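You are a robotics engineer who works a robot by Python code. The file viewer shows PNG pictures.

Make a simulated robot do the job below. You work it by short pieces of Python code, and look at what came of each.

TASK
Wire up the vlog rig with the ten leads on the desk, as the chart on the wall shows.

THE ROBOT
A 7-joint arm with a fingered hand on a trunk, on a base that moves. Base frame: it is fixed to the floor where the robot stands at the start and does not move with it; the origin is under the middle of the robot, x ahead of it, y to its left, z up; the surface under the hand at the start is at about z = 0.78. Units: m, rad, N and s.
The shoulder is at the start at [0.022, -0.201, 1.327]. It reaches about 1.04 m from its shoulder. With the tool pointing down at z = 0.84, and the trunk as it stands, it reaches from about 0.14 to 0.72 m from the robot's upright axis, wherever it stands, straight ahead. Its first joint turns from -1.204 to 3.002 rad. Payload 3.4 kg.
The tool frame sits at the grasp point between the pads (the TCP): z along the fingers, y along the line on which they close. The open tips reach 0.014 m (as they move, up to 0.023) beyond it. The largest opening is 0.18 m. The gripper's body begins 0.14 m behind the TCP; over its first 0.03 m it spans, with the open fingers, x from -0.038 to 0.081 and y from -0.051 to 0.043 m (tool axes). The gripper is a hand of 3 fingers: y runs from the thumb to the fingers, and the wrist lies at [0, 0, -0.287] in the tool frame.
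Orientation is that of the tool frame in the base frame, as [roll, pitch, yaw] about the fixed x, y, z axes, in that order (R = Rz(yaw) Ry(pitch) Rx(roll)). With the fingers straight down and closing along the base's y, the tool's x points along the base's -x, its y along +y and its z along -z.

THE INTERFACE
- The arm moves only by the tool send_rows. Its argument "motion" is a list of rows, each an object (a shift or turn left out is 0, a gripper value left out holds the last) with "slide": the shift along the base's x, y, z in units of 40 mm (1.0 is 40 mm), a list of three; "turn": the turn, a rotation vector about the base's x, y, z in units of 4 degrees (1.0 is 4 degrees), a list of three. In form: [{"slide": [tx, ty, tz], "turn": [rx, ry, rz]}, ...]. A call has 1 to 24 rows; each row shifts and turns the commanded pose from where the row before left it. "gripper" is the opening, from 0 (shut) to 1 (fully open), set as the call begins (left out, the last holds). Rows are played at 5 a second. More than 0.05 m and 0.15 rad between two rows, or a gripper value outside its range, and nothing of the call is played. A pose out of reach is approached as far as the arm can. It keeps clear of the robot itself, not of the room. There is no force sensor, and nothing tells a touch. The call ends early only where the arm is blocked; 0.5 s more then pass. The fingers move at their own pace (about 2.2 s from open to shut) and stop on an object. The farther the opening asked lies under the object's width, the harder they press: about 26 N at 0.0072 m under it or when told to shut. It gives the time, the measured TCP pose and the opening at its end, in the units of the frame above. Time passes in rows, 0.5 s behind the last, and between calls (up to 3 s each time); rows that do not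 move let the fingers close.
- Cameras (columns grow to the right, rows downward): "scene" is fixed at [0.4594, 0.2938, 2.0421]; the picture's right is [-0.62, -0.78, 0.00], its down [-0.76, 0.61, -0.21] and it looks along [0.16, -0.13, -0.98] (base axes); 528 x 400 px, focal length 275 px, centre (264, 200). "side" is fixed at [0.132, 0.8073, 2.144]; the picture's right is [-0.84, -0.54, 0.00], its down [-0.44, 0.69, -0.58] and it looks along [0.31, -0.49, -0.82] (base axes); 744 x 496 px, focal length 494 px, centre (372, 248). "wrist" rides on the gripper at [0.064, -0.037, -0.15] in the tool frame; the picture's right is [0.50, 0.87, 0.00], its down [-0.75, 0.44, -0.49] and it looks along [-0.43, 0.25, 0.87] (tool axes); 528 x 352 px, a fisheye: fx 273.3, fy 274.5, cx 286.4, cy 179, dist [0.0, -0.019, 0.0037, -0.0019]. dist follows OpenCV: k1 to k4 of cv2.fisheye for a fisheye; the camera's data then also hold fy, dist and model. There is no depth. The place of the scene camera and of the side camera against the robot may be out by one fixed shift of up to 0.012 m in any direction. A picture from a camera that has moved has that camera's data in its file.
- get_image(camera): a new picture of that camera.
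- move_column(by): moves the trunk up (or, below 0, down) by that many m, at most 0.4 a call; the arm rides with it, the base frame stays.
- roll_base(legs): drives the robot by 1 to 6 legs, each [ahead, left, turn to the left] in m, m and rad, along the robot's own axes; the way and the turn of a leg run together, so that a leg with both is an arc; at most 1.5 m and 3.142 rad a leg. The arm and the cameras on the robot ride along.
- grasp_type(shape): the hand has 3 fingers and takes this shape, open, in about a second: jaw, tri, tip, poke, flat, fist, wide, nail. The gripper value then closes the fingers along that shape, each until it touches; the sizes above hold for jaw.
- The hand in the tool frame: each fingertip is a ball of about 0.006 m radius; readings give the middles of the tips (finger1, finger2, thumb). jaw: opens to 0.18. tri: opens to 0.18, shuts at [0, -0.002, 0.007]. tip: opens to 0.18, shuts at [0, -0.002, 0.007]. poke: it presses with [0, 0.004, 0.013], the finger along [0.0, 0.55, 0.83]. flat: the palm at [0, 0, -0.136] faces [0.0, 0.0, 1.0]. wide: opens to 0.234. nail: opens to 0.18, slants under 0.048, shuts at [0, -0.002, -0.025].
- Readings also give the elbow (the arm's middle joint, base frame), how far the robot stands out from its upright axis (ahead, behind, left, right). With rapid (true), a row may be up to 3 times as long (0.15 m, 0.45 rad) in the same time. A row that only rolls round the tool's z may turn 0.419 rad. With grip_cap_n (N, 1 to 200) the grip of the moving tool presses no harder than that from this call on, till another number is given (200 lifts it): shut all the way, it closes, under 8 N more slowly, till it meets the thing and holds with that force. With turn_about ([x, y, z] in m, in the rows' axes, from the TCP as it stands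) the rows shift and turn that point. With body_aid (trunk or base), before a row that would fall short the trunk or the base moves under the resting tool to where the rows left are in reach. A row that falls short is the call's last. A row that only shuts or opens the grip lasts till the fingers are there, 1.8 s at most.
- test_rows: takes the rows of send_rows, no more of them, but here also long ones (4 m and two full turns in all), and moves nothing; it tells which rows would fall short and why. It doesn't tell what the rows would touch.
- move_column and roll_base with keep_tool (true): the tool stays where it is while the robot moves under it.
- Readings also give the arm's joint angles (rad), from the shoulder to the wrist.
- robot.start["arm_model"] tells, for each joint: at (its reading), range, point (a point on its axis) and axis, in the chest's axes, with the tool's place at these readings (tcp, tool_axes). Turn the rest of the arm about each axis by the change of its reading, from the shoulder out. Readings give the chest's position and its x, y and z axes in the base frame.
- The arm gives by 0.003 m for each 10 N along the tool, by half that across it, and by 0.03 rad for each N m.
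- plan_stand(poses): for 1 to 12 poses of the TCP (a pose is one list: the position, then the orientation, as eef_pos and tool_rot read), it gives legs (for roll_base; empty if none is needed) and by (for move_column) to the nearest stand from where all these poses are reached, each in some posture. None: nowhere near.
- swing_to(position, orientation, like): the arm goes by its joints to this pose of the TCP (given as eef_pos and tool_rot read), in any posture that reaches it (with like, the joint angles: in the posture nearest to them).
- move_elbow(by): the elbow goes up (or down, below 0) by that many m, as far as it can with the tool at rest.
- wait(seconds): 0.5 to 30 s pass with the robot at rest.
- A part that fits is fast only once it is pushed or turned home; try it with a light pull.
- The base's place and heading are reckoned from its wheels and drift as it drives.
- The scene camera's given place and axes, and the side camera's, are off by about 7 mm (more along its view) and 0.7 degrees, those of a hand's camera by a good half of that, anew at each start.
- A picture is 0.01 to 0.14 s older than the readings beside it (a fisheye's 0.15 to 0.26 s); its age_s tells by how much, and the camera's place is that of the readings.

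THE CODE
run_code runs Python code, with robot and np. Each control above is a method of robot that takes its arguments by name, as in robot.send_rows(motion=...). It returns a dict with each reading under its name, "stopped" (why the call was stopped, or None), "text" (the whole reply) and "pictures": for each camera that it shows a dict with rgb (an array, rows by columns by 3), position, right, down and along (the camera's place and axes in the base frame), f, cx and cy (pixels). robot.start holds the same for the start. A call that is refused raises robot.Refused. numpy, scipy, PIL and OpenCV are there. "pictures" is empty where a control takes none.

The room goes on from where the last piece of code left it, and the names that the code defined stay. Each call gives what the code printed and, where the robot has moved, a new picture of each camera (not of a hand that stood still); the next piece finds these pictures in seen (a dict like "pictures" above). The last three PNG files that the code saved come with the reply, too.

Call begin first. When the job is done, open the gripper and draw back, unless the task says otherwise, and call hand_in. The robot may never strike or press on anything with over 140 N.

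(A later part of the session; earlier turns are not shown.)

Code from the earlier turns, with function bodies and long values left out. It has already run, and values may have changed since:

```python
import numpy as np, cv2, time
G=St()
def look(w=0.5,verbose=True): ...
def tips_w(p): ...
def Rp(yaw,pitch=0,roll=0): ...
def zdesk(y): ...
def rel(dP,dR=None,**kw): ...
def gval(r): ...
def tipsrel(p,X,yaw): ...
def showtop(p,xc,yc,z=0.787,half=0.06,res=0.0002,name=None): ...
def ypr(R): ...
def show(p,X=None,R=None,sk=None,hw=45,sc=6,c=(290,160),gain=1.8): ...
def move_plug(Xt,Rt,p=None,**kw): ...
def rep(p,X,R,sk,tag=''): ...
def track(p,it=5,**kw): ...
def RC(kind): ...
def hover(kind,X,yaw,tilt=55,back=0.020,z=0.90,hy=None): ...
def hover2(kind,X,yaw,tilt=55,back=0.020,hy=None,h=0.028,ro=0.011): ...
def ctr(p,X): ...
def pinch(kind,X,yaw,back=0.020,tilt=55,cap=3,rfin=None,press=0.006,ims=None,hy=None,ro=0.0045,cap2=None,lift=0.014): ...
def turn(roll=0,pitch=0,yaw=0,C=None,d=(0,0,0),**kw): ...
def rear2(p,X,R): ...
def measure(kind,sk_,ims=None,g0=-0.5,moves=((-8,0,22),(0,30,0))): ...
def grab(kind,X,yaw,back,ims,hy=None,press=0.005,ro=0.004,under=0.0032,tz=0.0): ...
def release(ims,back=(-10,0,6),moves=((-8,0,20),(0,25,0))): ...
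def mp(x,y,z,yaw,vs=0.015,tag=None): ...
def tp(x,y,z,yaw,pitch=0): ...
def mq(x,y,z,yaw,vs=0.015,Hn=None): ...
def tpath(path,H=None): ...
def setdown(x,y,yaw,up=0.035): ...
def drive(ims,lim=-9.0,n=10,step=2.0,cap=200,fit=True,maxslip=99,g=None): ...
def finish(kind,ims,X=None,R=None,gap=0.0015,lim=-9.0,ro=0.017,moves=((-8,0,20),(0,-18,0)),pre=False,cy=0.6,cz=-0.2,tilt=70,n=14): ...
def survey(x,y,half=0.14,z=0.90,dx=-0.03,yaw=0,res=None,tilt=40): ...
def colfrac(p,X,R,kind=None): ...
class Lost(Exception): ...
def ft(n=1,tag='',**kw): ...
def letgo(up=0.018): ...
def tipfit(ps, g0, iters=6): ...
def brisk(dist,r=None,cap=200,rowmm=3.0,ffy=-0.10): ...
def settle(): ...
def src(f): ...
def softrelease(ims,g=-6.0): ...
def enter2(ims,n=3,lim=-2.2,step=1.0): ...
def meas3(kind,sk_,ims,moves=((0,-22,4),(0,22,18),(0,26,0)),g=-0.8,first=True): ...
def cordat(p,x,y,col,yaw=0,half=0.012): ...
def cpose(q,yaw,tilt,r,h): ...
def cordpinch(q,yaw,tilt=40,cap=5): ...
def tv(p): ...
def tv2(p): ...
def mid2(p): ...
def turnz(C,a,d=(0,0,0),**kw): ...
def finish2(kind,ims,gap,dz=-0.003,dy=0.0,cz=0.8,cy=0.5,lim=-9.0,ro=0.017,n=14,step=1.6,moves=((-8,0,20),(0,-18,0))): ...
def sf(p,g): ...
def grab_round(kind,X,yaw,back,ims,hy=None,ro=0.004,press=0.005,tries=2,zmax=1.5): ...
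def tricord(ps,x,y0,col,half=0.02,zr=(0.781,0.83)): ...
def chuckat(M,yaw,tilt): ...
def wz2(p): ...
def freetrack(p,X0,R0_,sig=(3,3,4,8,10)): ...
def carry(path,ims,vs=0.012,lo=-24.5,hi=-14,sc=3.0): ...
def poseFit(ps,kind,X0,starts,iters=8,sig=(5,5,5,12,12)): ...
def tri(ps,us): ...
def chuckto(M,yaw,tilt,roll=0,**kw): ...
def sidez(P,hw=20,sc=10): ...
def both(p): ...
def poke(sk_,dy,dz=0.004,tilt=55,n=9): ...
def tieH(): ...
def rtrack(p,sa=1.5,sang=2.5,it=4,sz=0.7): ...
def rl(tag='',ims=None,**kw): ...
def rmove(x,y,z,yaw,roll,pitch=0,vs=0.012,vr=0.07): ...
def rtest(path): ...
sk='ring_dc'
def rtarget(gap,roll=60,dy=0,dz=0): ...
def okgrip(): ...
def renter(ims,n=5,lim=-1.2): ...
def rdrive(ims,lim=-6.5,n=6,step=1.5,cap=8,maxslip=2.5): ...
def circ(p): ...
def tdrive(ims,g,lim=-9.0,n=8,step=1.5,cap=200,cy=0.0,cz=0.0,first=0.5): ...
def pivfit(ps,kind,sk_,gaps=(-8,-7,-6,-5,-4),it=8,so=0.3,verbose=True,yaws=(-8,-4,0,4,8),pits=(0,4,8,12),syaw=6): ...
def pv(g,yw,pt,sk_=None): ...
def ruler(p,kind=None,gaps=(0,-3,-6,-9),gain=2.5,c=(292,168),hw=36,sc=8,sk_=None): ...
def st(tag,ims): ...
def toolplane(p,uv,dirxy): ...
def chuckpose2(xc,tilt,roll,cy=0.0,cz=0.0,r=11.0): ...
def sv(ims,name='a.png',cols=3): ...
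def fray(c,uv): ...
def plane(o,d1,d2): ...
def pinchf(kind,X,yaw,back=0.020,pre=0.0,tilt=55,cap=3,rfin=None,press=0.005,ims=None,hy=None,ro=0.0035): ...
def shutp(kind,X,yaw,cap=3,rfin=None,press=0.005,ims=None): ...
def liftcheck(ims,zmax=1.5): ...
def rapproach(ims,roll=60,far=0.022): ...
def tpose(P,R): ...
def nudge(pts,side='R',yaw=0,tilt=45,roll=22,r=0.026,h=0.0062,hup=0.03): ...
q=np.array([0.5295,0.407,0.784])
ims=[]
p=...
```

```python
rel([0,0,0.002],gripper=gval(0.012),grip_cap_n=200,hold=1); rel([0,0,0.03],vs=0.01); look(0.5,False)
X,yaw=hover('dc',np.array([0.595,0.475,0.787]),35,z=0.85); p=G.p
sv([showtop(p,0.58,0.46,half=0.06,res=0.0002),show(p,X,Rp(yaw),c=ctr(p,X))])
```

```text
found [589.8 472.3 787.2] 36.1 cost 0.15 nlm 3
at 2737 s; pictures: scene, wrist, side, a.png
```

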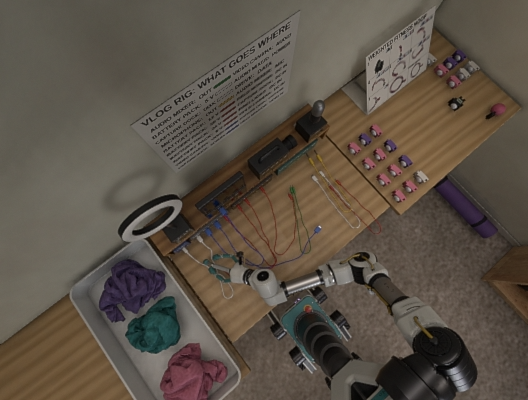

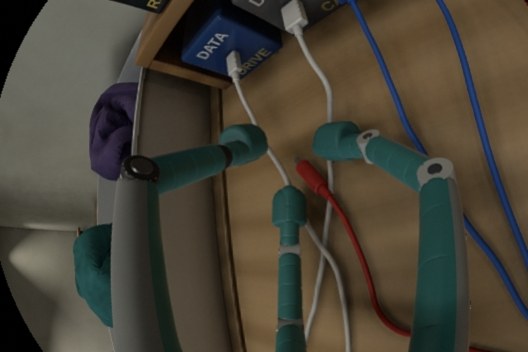

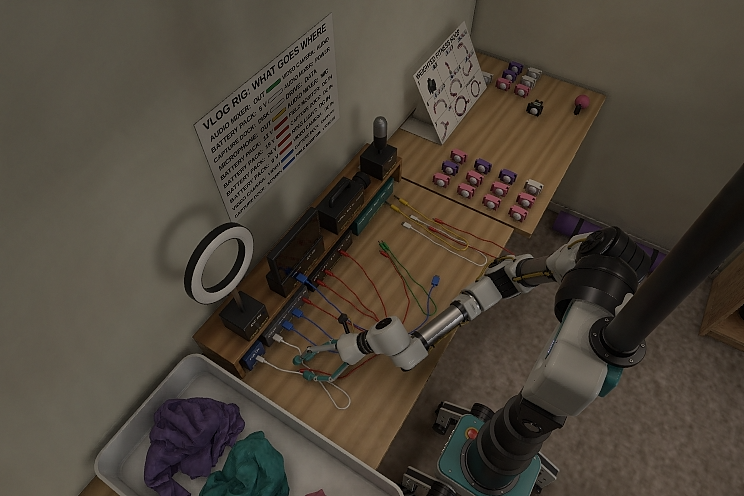

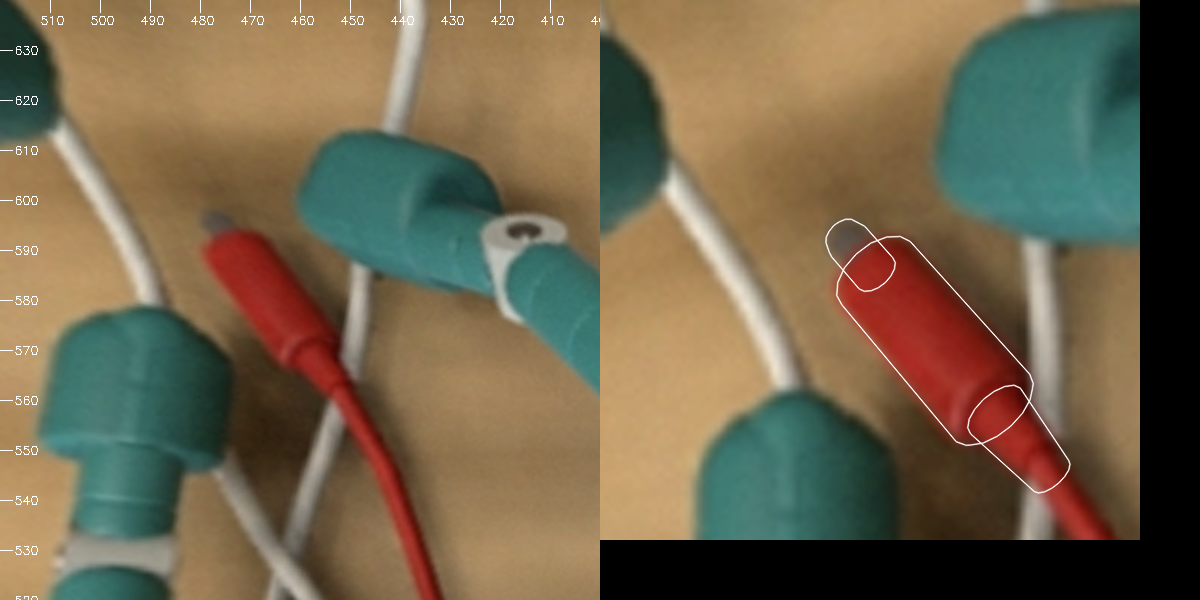

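```python
ims=[]
q1=cordat(G.p,0.578,0.448,'white',yaw=-10,half=0.008); q2=cordat(G.p,0.548,0.456,'white',yaw=-20,half=0.006); print(q1,q2)
Xf,Rf=pinch('dc',X,yaw,back=0.014,cap=3,ims=ims,press=0.005,lift=0,ro=0.003,hy=42)
rel([0,0,0.008],vs=0.004); p=look(0.5,False); Xh,Rh=track(p,5); rep(p,Xh,Rh,sk,'lifted'); print(tipsrel(p,Xh,ypr(Rh)[0]),colfrac(p,Xh,Rh)); ims.append(show(p,Xh,Rh)); ims.append(showtop(p,0.575,0.455,z=0.784,half=0.054,res=0.0002)); sv(ims,cols=2)
```

```text
cord off [2.  2.4 2.1]
cord off [2.  2.2 2.6]
[0.5784 0.4501 0.784 ] [0.5488 0.4582 0.784 ]
down [[-13.7, -14.1, 2.9], [-17.0, 12.3, 2.9], [-2.9, 0.9, 21.5]]
shut 0.0107 [[-14.9, -10.1, 2.7], [-17.0, 10.2, 1.9], [-7.3, 0.5, 16.5]] [2.66 2.29 0.01] 4.1 lag [0.4 0.5 2.9]
lifted tip [-118.5    15.67 -142.57] ypr [33.3 -5.3 -0.1] mid [-15.1   1.2   2.2] dl 0.13 cost 0.28 nlm 3 t 2750
[[-14.1, -9.3, 1.9], [-15.5, 11.7, 5.3], [-5.3, 3.7, 18.2]] 1.0
at 2750 s; pictures: scene, wrist, side, a.png
```

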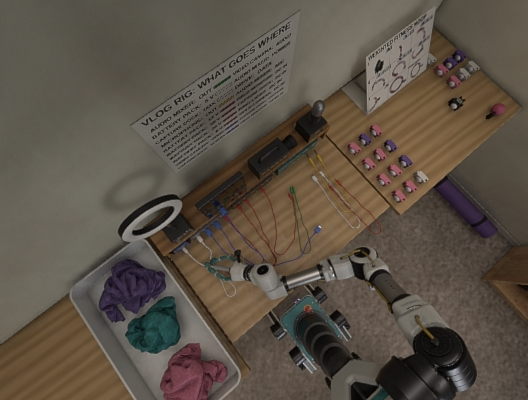

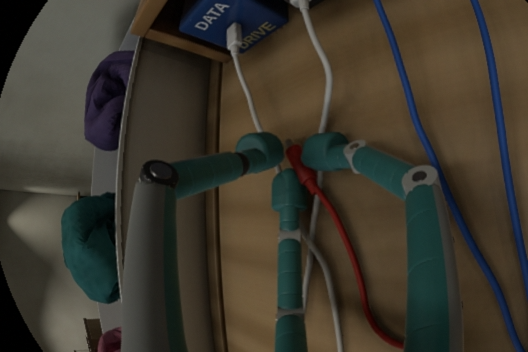

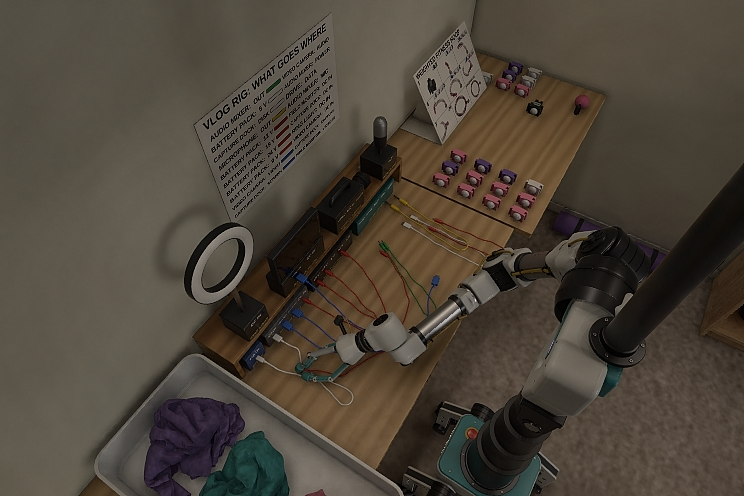

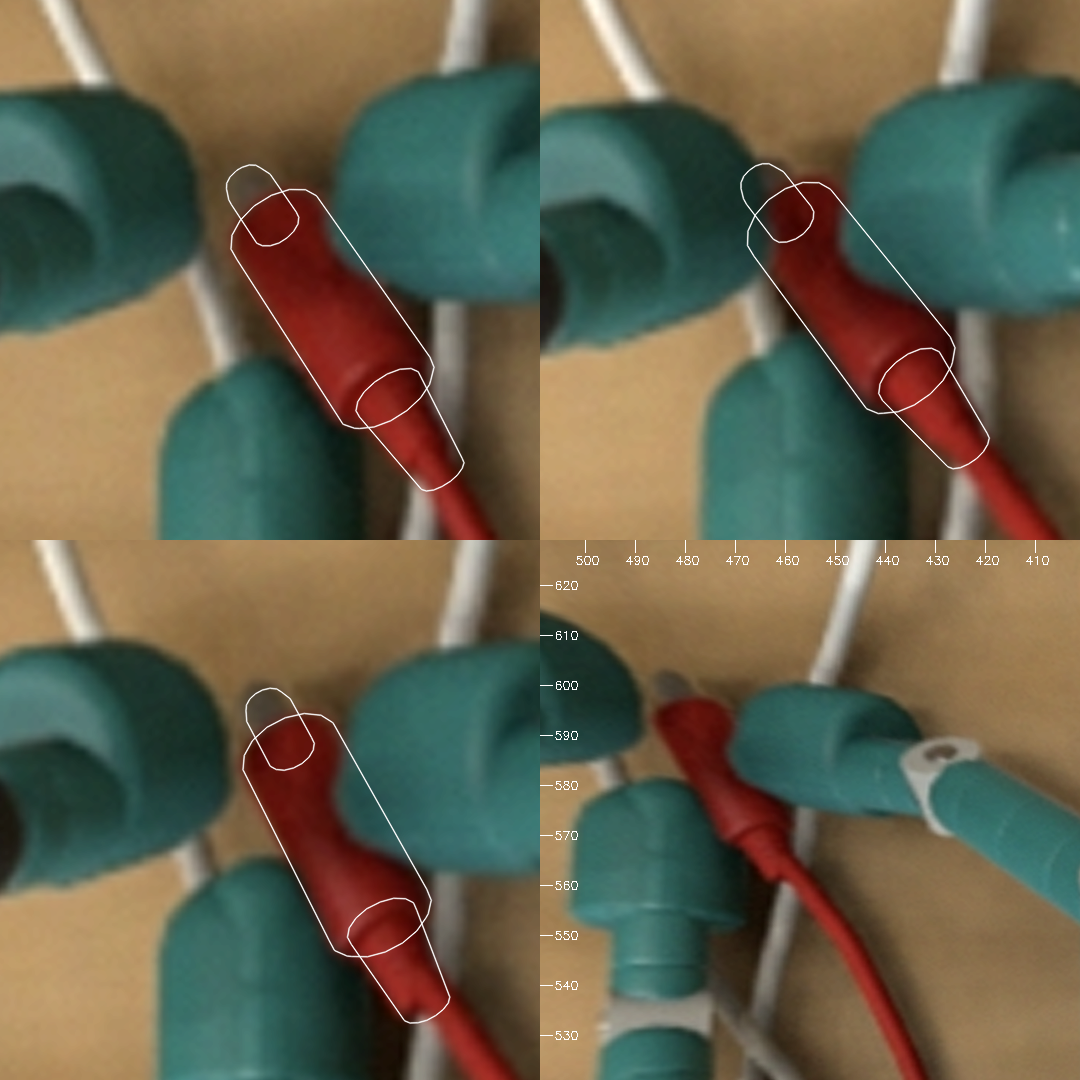

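```python
rel([0,0,0.02],gripper=gval(0.02),grip_cap_n=200,vs=0.008); look(0.5,False)
P,R=cpose([0.525,0.43],50,30,0.02,0.035); p=G.p; rel(P-p['Pt'],R@p['Rt'].T,vs=0.012,vr=0.06,gripper=gval(0.022)); p=look(0.5,False)
q=cordat(p,0.520,0.432,'red',yaw=20,half=0.012); print(q,p['nlm']); sv(showtop(p,0.55,0.43,z=0.784,half=0.07,res=0.0002))
```

```text
cord off [-2.6 -2.6 -2.5]
[0.5209 0.4296 0.784 ] 0
at 2756 s; pictures: scene, wrist, side, a.png
```

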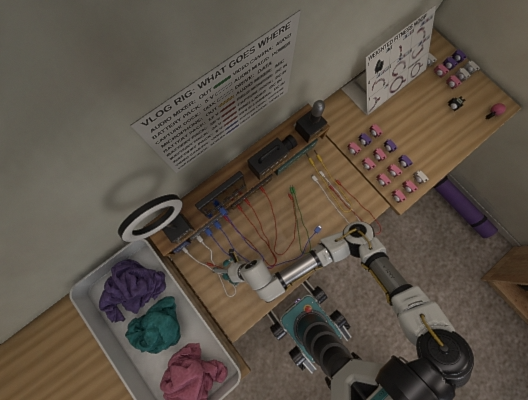

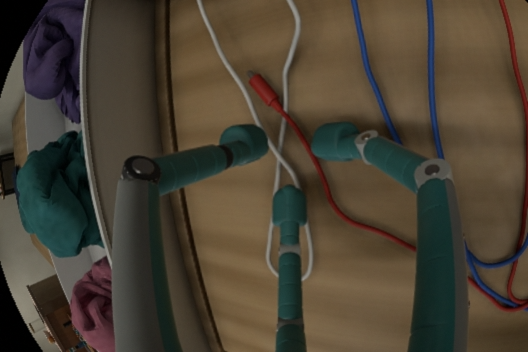

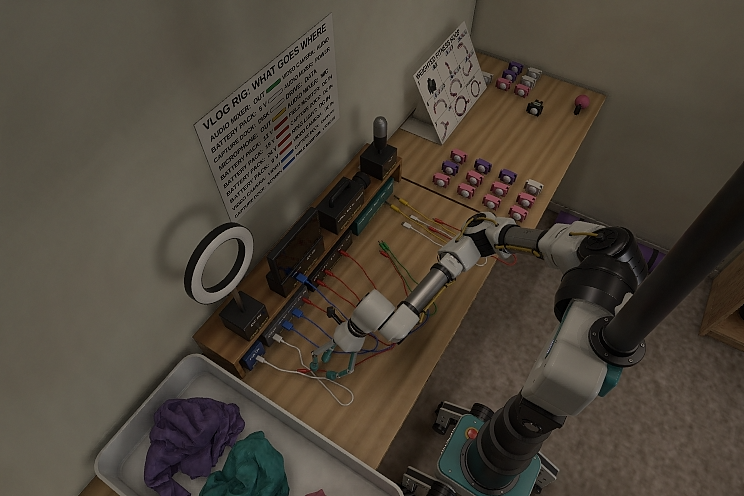

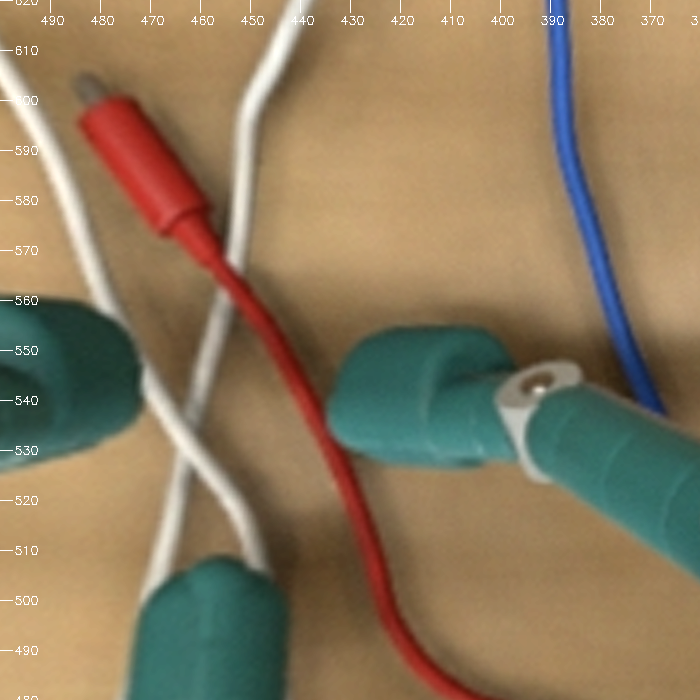

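```python
q=np.array([0.524,0.431,0.784]); p=cordpinch(q,30,tilt=30); ims=[]
for d,yw in (((8,-14,0),15),((8,-14,0),15),((-2,-10,0),5)):
    turn(yaw=yw,d=d,vs=0.004,vr=0.04); p=look(0.5,False); ims.append(showtop(p,0.565,0.44,z=0.786,half=0.06,res=0.00022)); print(np.round(tips_w(p)*1e3,1).tolist())
sv(ims)
```

```text
cordpinch w 0.0 [[6.3, -3.1, 7.8], [0.7, 7.4, 6.9], [8.1, 6.3, 10.4]]
[[541.2, 416.5, 787.1], [533.6, 422.9, 787.3], [541.1, 423.7, 790.8]]
[[549.2, 401.6, 788.3], [540.7, 408.2, 786.9], [547.2, 409.8, 790.9]]
[[548.3, 393.8, 787.2], [539.4, 398.4, 787.5], [545.7, 400.5, 791.5]]
at 2771 s; pictures: scene, wrist, side, a.png
```

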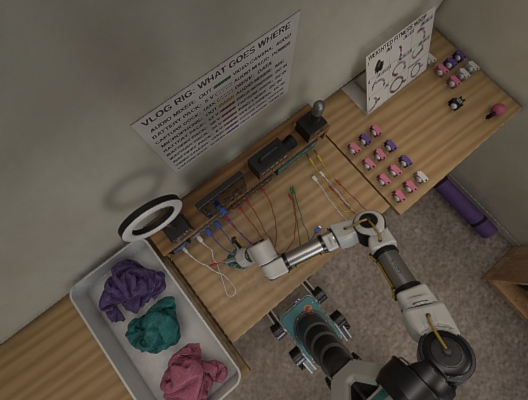

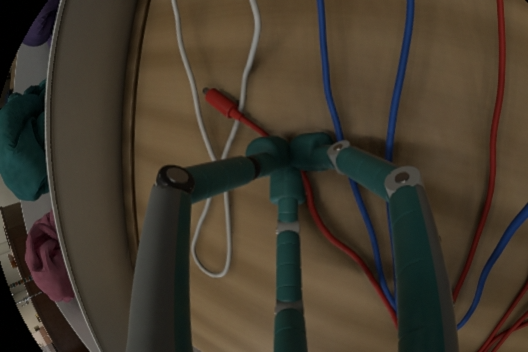

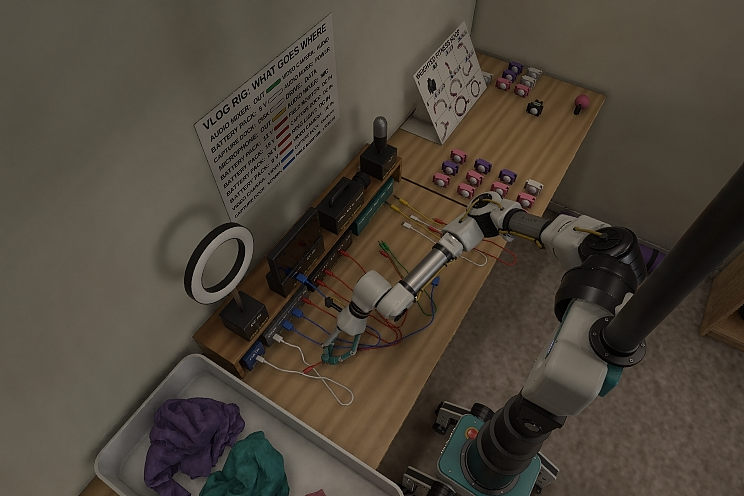

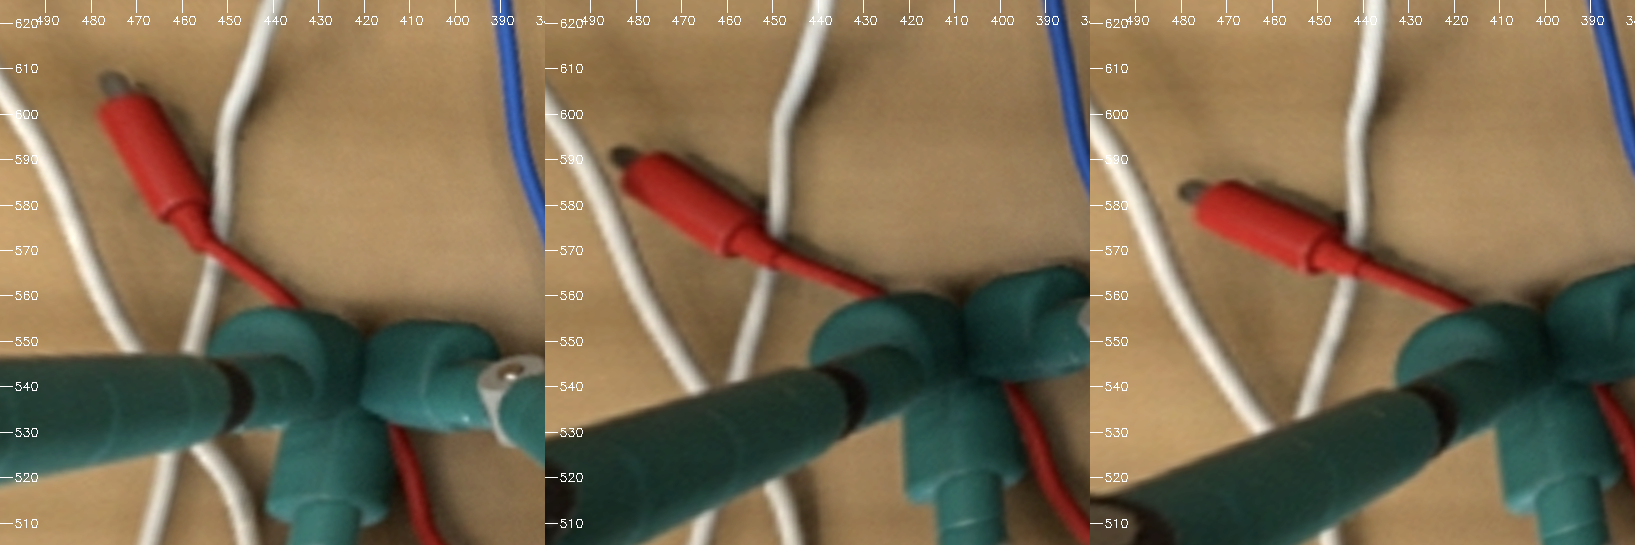

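```python
ims=[]
for d,yw in (((-6,-7,0),0),((-7,-6,0),0),((-7,-5,0),0)):
    turn(yaw=yw,d=d,vs=0.004,vr=0.04); p=look(0.5,False); ims.append(showtop(p,0.555,0.43,z=0.786,half=0.06,res=0.00022)); print(np.round(tips_w(p)*1e3,1).tolist())
sv(ims)
```

```text
[[540.2, 385.9, 787.1], [530.1, 389.4, 787.4], [537.6, 392.7, 791.4]]
[[533.9, 379.7, 787.5], [525.9, 383.9, 788.2], [531.2, 386.4, 791.8]]
[[526.4, 375.3, 788.1], [518.4, 379.4, 788.7], [523.8, 382.0, 792.4]]
at 2775 s; pictures: scene, wrist, side, a.png
```

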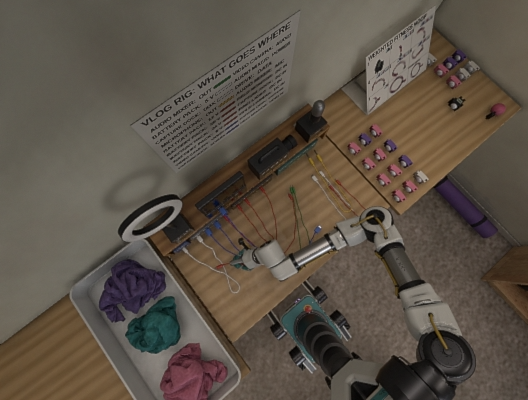

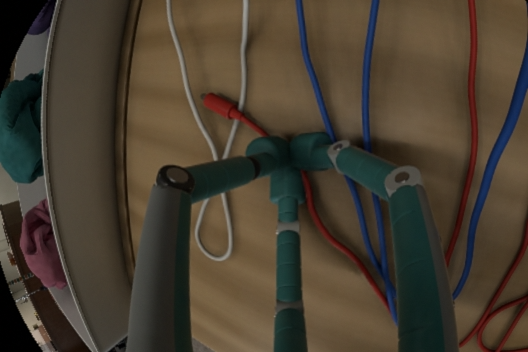

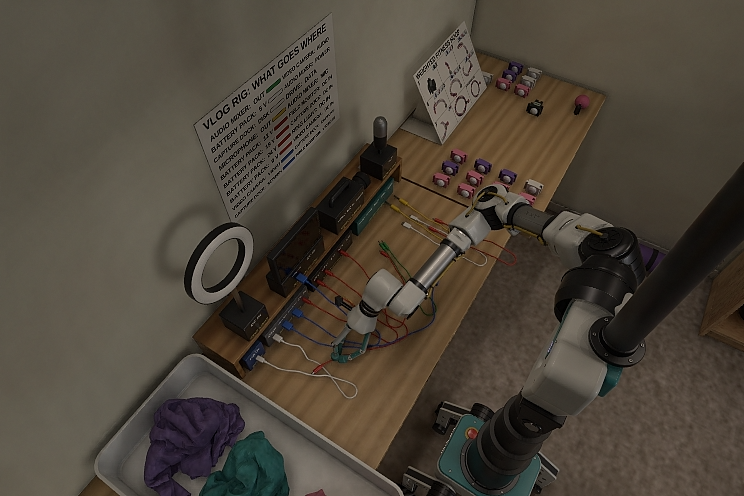

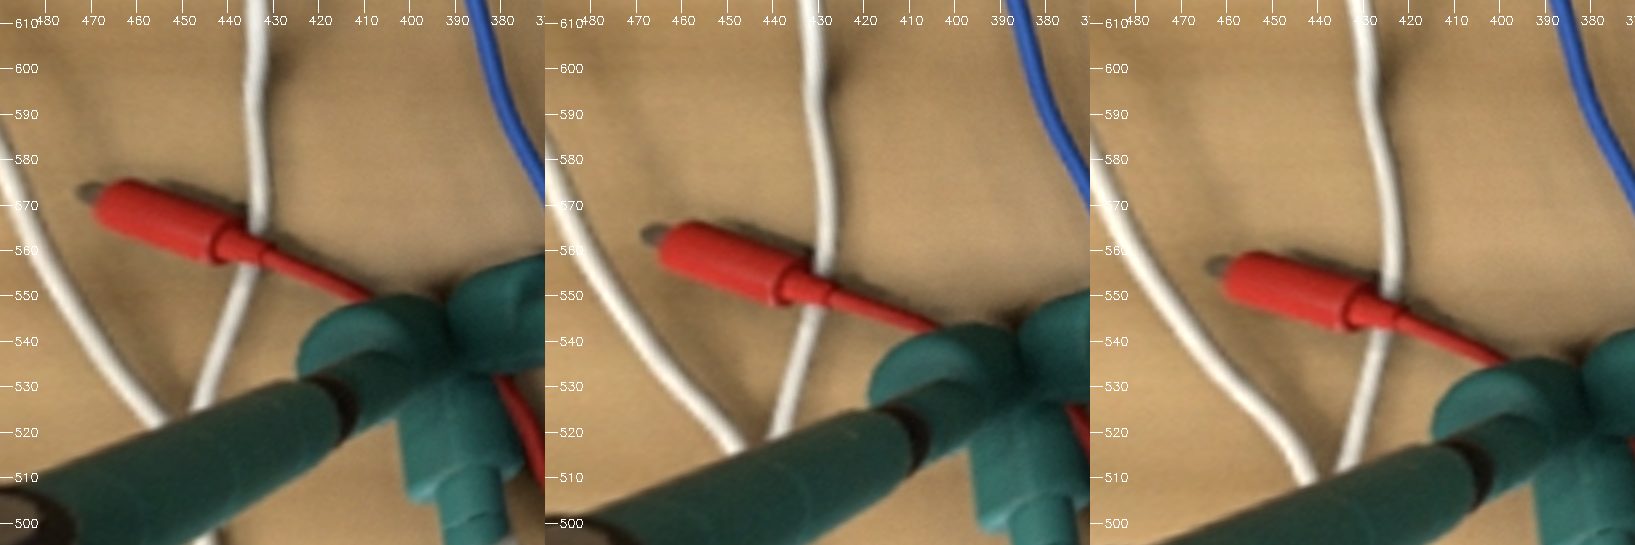

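```python
rel([0,0,0.002],gripper=gval(0.011),grip_cap_n=200,hold=1); rel([0,0,0.03],vs=0.01); look(0.5,False)
X,yaw=hover2('dc',np.array([0.553,0.456,0.787]),73,tilt=40,back=0.013); p=G.p
q1=cordat(p,0.565,0.424,'white',yaw=0,half=0.008); q2=cordat(p,0.527,0.429,'white',yaw=-15,half=0.006); print(q1,q2)
sv([showtop(p,0.55,0.44,half=0.054,res=0.0002),show(p,X,Rp(yaw),c=ctr(p,X))])
```

```text
found [546.2 455.9 787.1] 76.3 cost 0.41 nlm 0
cord off [1.9 3.2 nan]
cord off [-0.2  0.7  nan]
[0.565  0.4266 0.784 ] [0.5271 0.4292 0.784 ]
at 2780 s; pictures: scene, wrist, side, a.png
```

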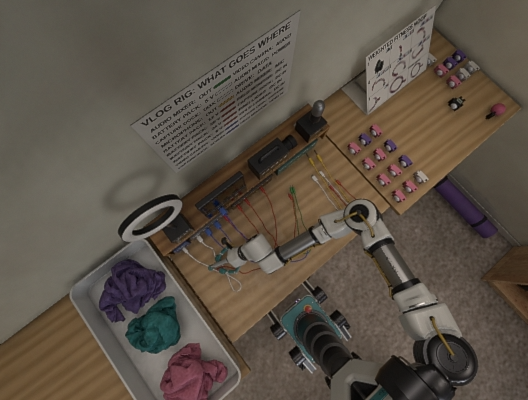

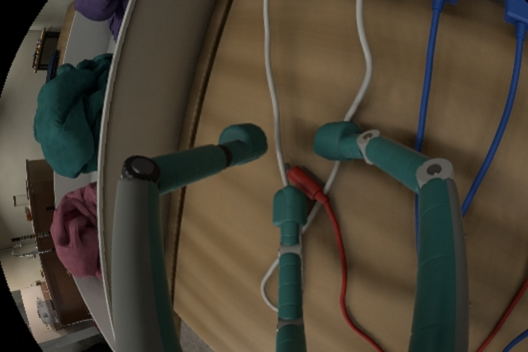

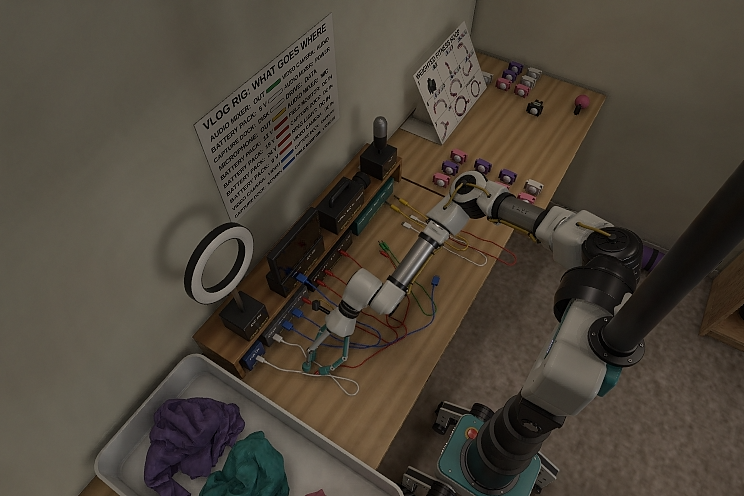

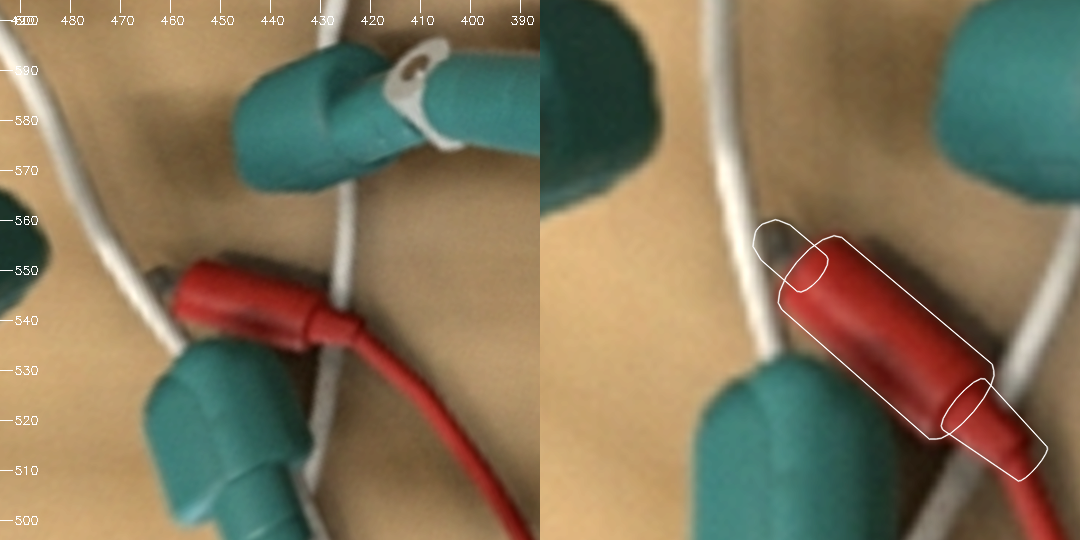

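```python
ims=[]
Xf,Rf=pinch('dc',X,yaw,back=0.016,tilt=36,cap=3,ims=ims,press=0.005,lift=0,ro=0.0025)
rel([0,0,0.008],vs=0.004); p=look(0.5,False); Xh,Rh=track(p,5); print(np.round(Xh*1e3,1),np.round(ypr(Rh),1)); print(tipsrel(p,Xh,ypr(Rh)[0]),colfrac(p,Xh,Rh)); ims.append(show(p,Xh,Rh)); ims.append(showtop(p,0.55,0.44,z=0.784,half=0.054,res=0.0002)); sv(ims,cols=2)
```

```text
down [[-15.8, -11.9, 1.6], [-17.1, 14.5, 1.9], [0.7, 2.0, 15.2]]
shut 0.0125 [[-14.9, -10.6, 0.7], [-17.1, 11.2, 1.9], [-4.9, 2.0, 10.7]] [ 2.33 -2.42  0.  ] -4.4 lag [1.4 0.7 0.9]
[549.5 457.8 793.5] [68.7 -6.1  0. ]
[[-14.8, -10.2, 1.7], [-17.2, 11.7, 2.0], [-5.8, 1.9, 10.0]] 0.9583333333333334
at 2795 s; pictures: scene, wrist, side, a.png
```

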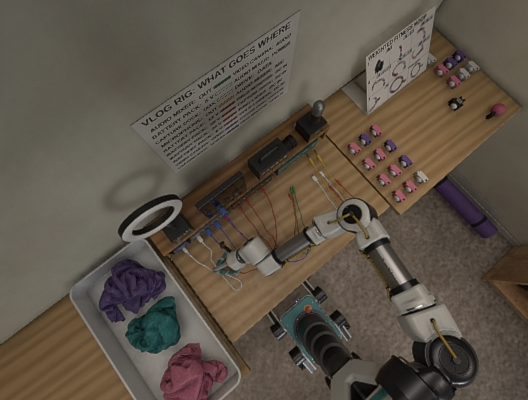

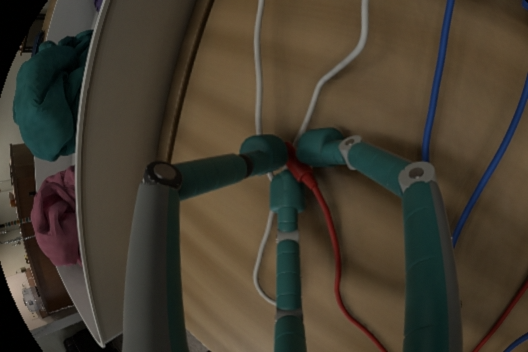

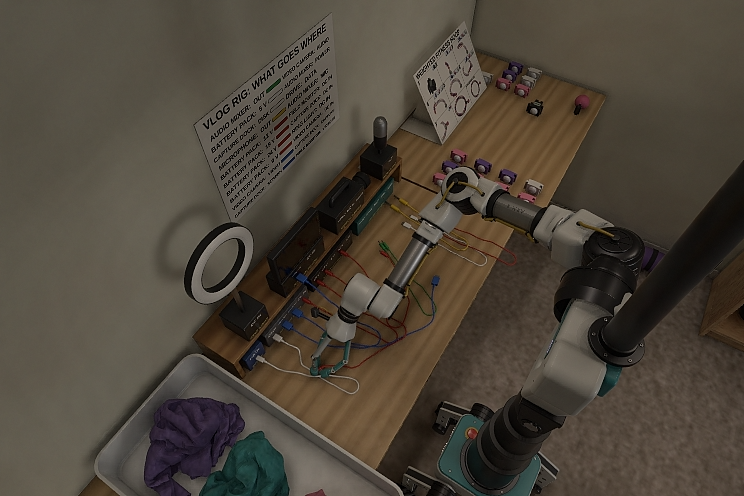

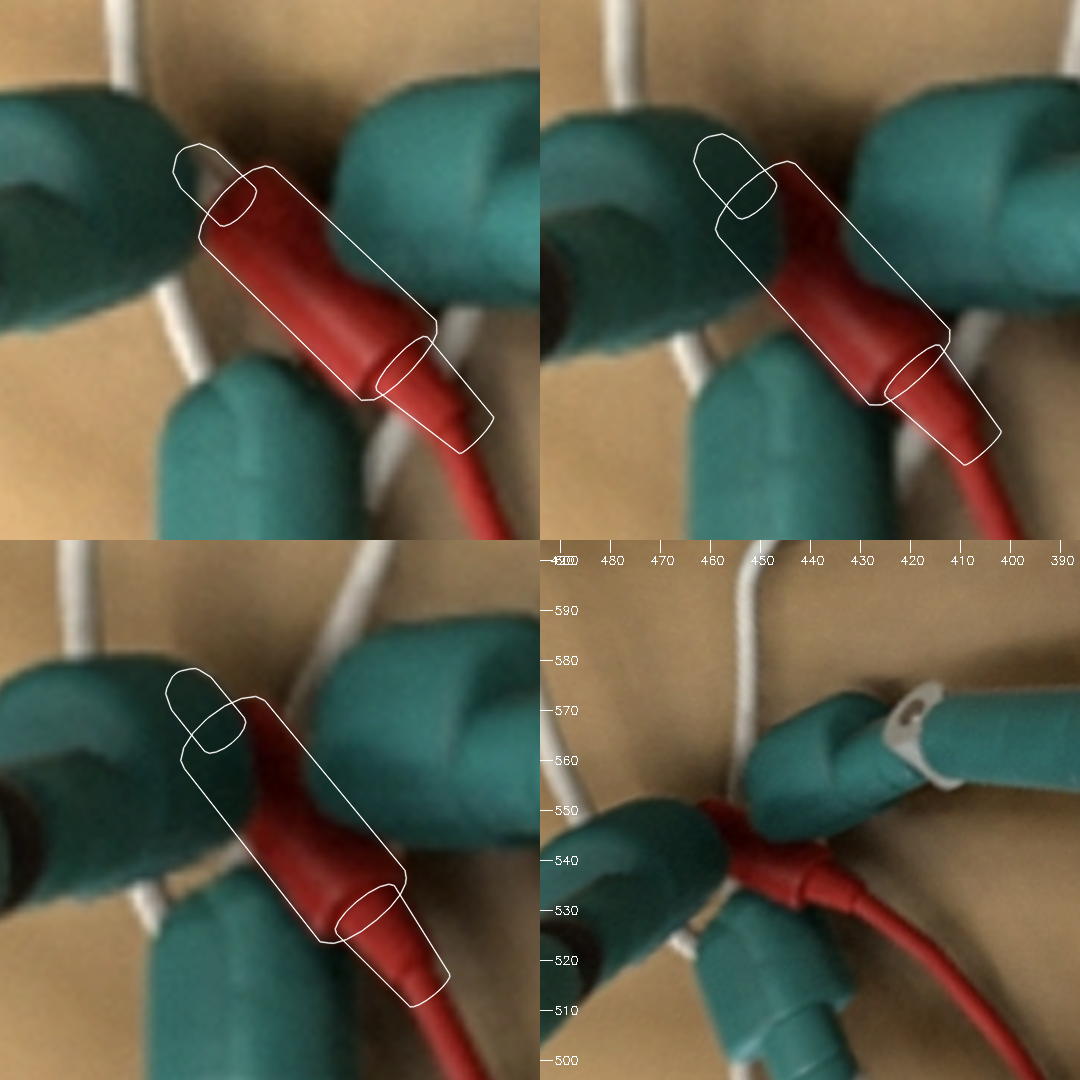

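```python
ims=[]
q=cordat(G.p,0.574,0.4525,'white',yaw=0,half=0.008); print(q)
F=np.array([0.572,q[1],0])+Rp(75)[:,0]*0.0205; F[2]=zdesk(0.47)+0.0125
move_plug(F,Rp(75,-7),vs=0.005,vr=0.05); p=look(0.5,False); Xh,Rh=track(p,4); print(np.round(Xh*1e3,1),np.round(ypr(Rh),1),np.round(F*1e3,1)); ims.append(show(p,Xh,Rh))
F[2]=zdesk(0.47)+0.0058; move_plug(F,Rp(75,-7),vs=0.003,vr=0.05); p=look(0.5,False); Xh,Rh=track(p,4); print(np.round(Xh*1e3,1),np.round(ypr(Rh),1),np.round((tips_w(p)[:,2]-zdesk(0.46))*1e3,1)); ims.append(show(p,Xh,Rh))
ims.append(showtop(p,0.57,0.45,z=0.784,half=0.054,res=0.0002)); sv(ims)
```

```text
cord off [0.6 0.1 0.1]
[0.574  0.4528 0.784 ]
[579.6 471.2 794.9] [74.7 -7.8 -0. ] [577.3 472.6 794.4]
[574.6 473.5 787.9] [81.8 -9.4  0. ] [ 7.2  7.8 18.5]
at 2802 s; pictures: scene, wrist, side, a.png
```

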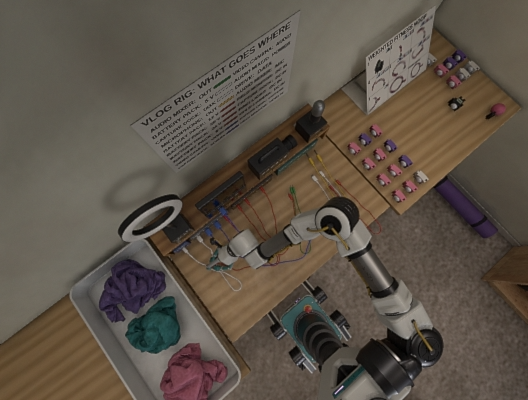

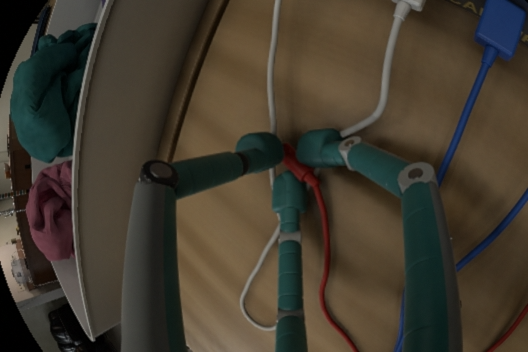

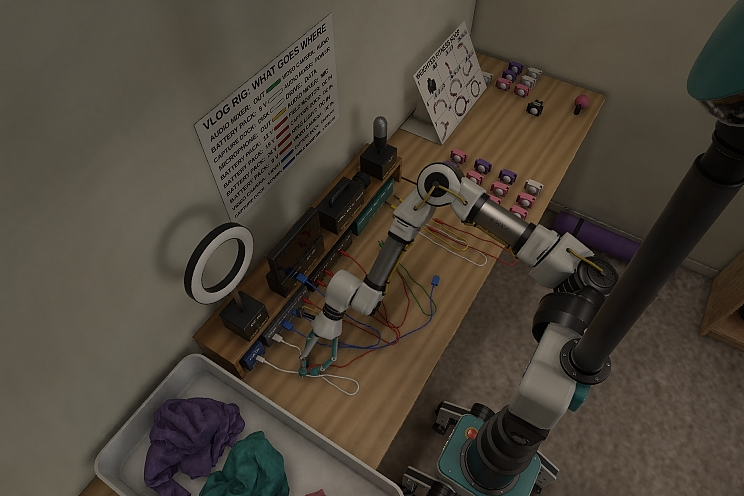

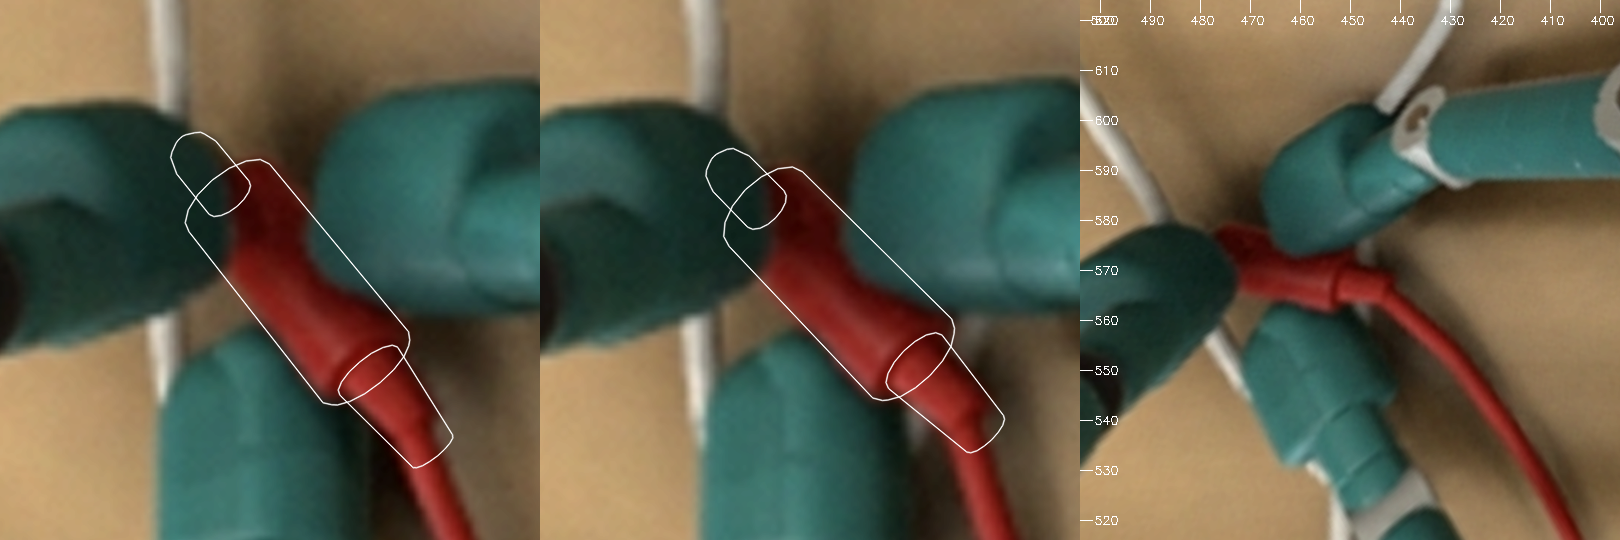

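```python
ims=[]
rel([0,0,0.006],vs=0.003); p=look(0.5,False); Xh,Rh=track(p,4); print(np.round(Xh*1e3,1),np.round(ypr(Rh),1),np.round((tips_w(p)[:,2]-zdesk(0.46))*1e3,1))
ims.append(showtop(p,0.57,0.45,z=0.784,half=0.04,res=0.00015)); ims.append(show(p,Xh,Rh)); sv(ims)
```

```text
[575.5 472.8 791.4] [76.8 -7.3  0. ] [11.2 10.9 21.6]
at 2804 s; pictures: scene, wrist, side, a.png
```

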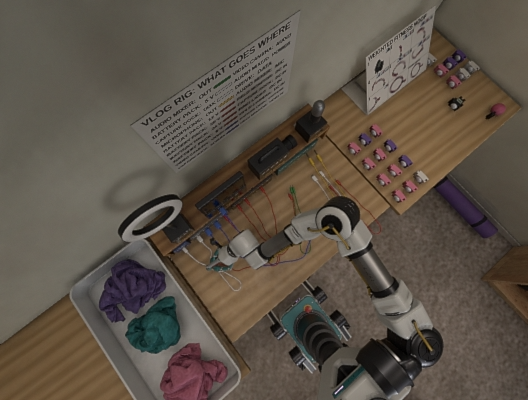

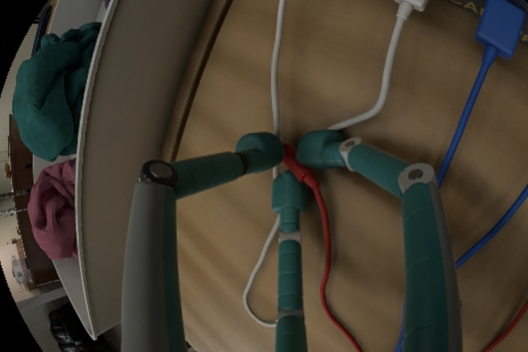

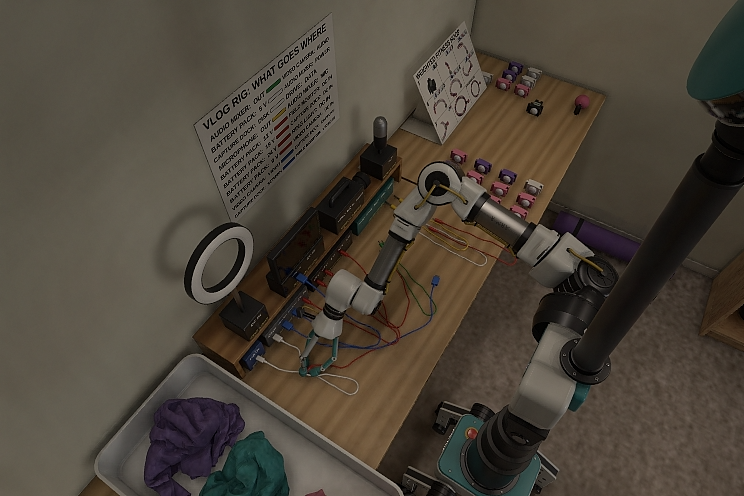

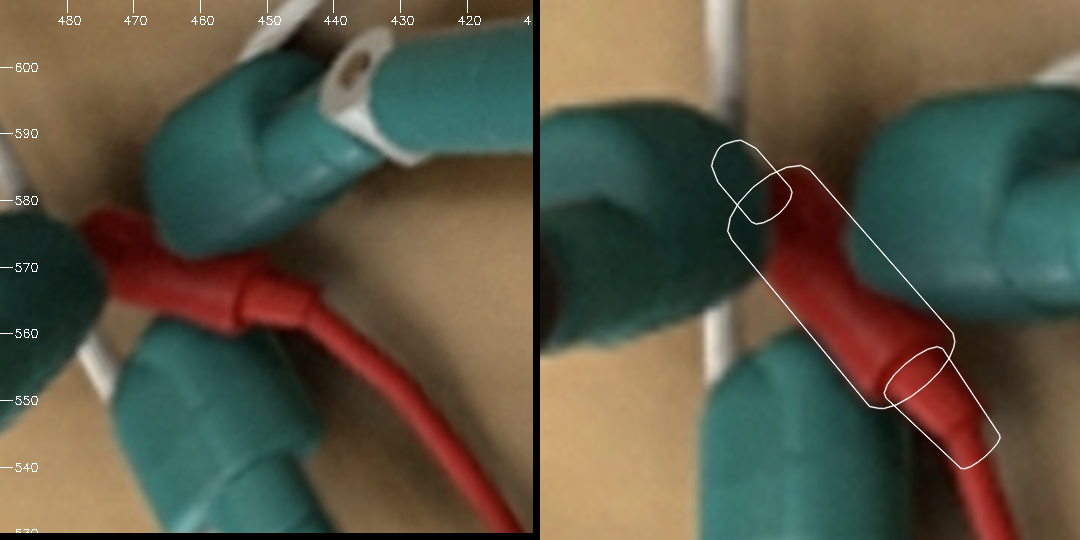

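```python
ims=[]
rel([0,0,-0.0012],vs=0.002); rel([0,0,0],gripper=gval(RC('dc')+0.003),hold=2,grip_cap_n=3); p1=look(0.5,False); ims.append(show(p1))
rel([0,0,0.018],vs=0.008,gripper=gval(RC('dc')+0.008),grip_cap_n=200); p=look(0.5,False); ims.append(show(p)); ims.append(showtop(p,0.57,0.45,z=0.784,half=0.04,res=0.00015)); sv(ims)
```

```text
at 2809 s; pictures: scene, wrist, side, a.png
```

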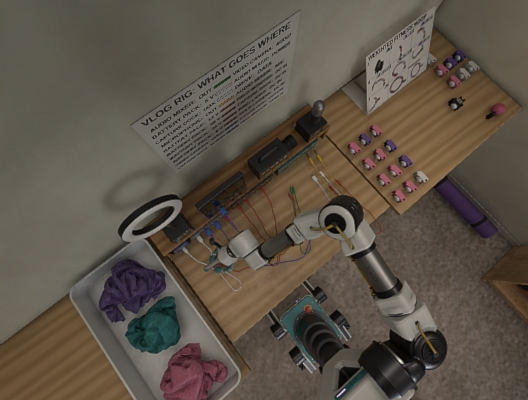

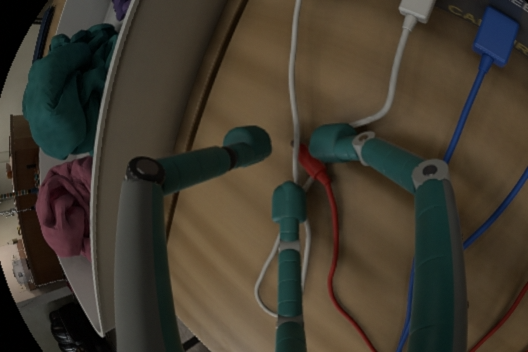

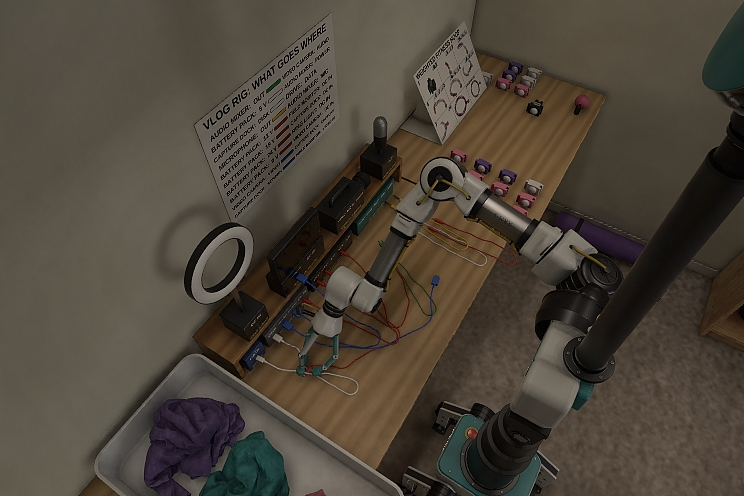

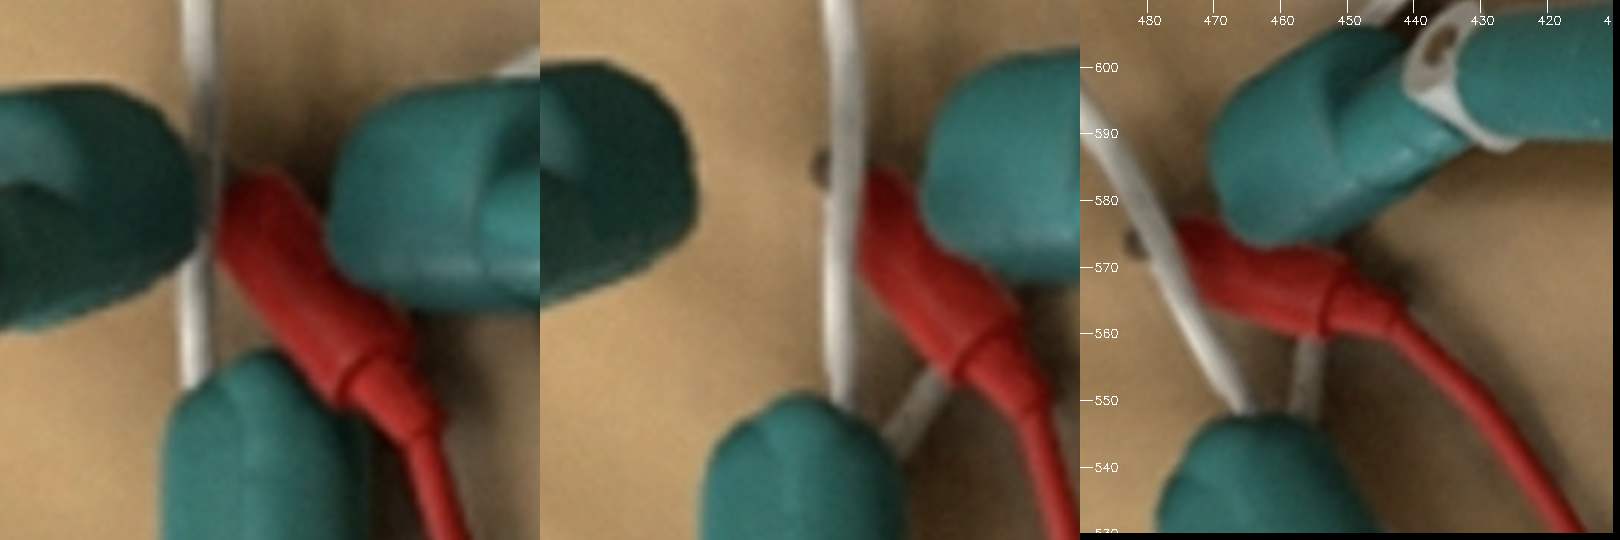

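```python
ps=[p]
N=np.array([0.564,0.438,0.792])
p=chuckto(N+[-0.002,0,0.03],72,58,vs=0.01,vr=0.05,gripper=gval(0.024)); ps.append(p)
p=chuckto(N+[0.008,0.0,0.018],72,58,vs=0.01,vr=0.05); ps.append(p)
X0=np.array([0.573,0.472,0.7875])
X,R=poseFit(ps,'dc',X0,[(0,0,0,yw,pt) for yw in(70,75,80) for pt in(0,-5,-10)]); N=X-R[:,0]*0.0334; print('neck',np.round(N*1e3,1),'h',(N[2]-zdesk(N[1]))*1e3,[q['nlm'] for q in ps])
sv([show(q,X,R,c=ctr(q,X-R[:,0]*0.015)) for q in ps])
```

```text
front [573.4 471.7 787.9] ypr [ 78.1 -11.8] dl -0.14 cost 0.40
neck [566.6 439.7 794.7] h 12.846678370806108 [1, 0, 0]
at 2814 s; pictures: scene, wrist, side, a.png
```

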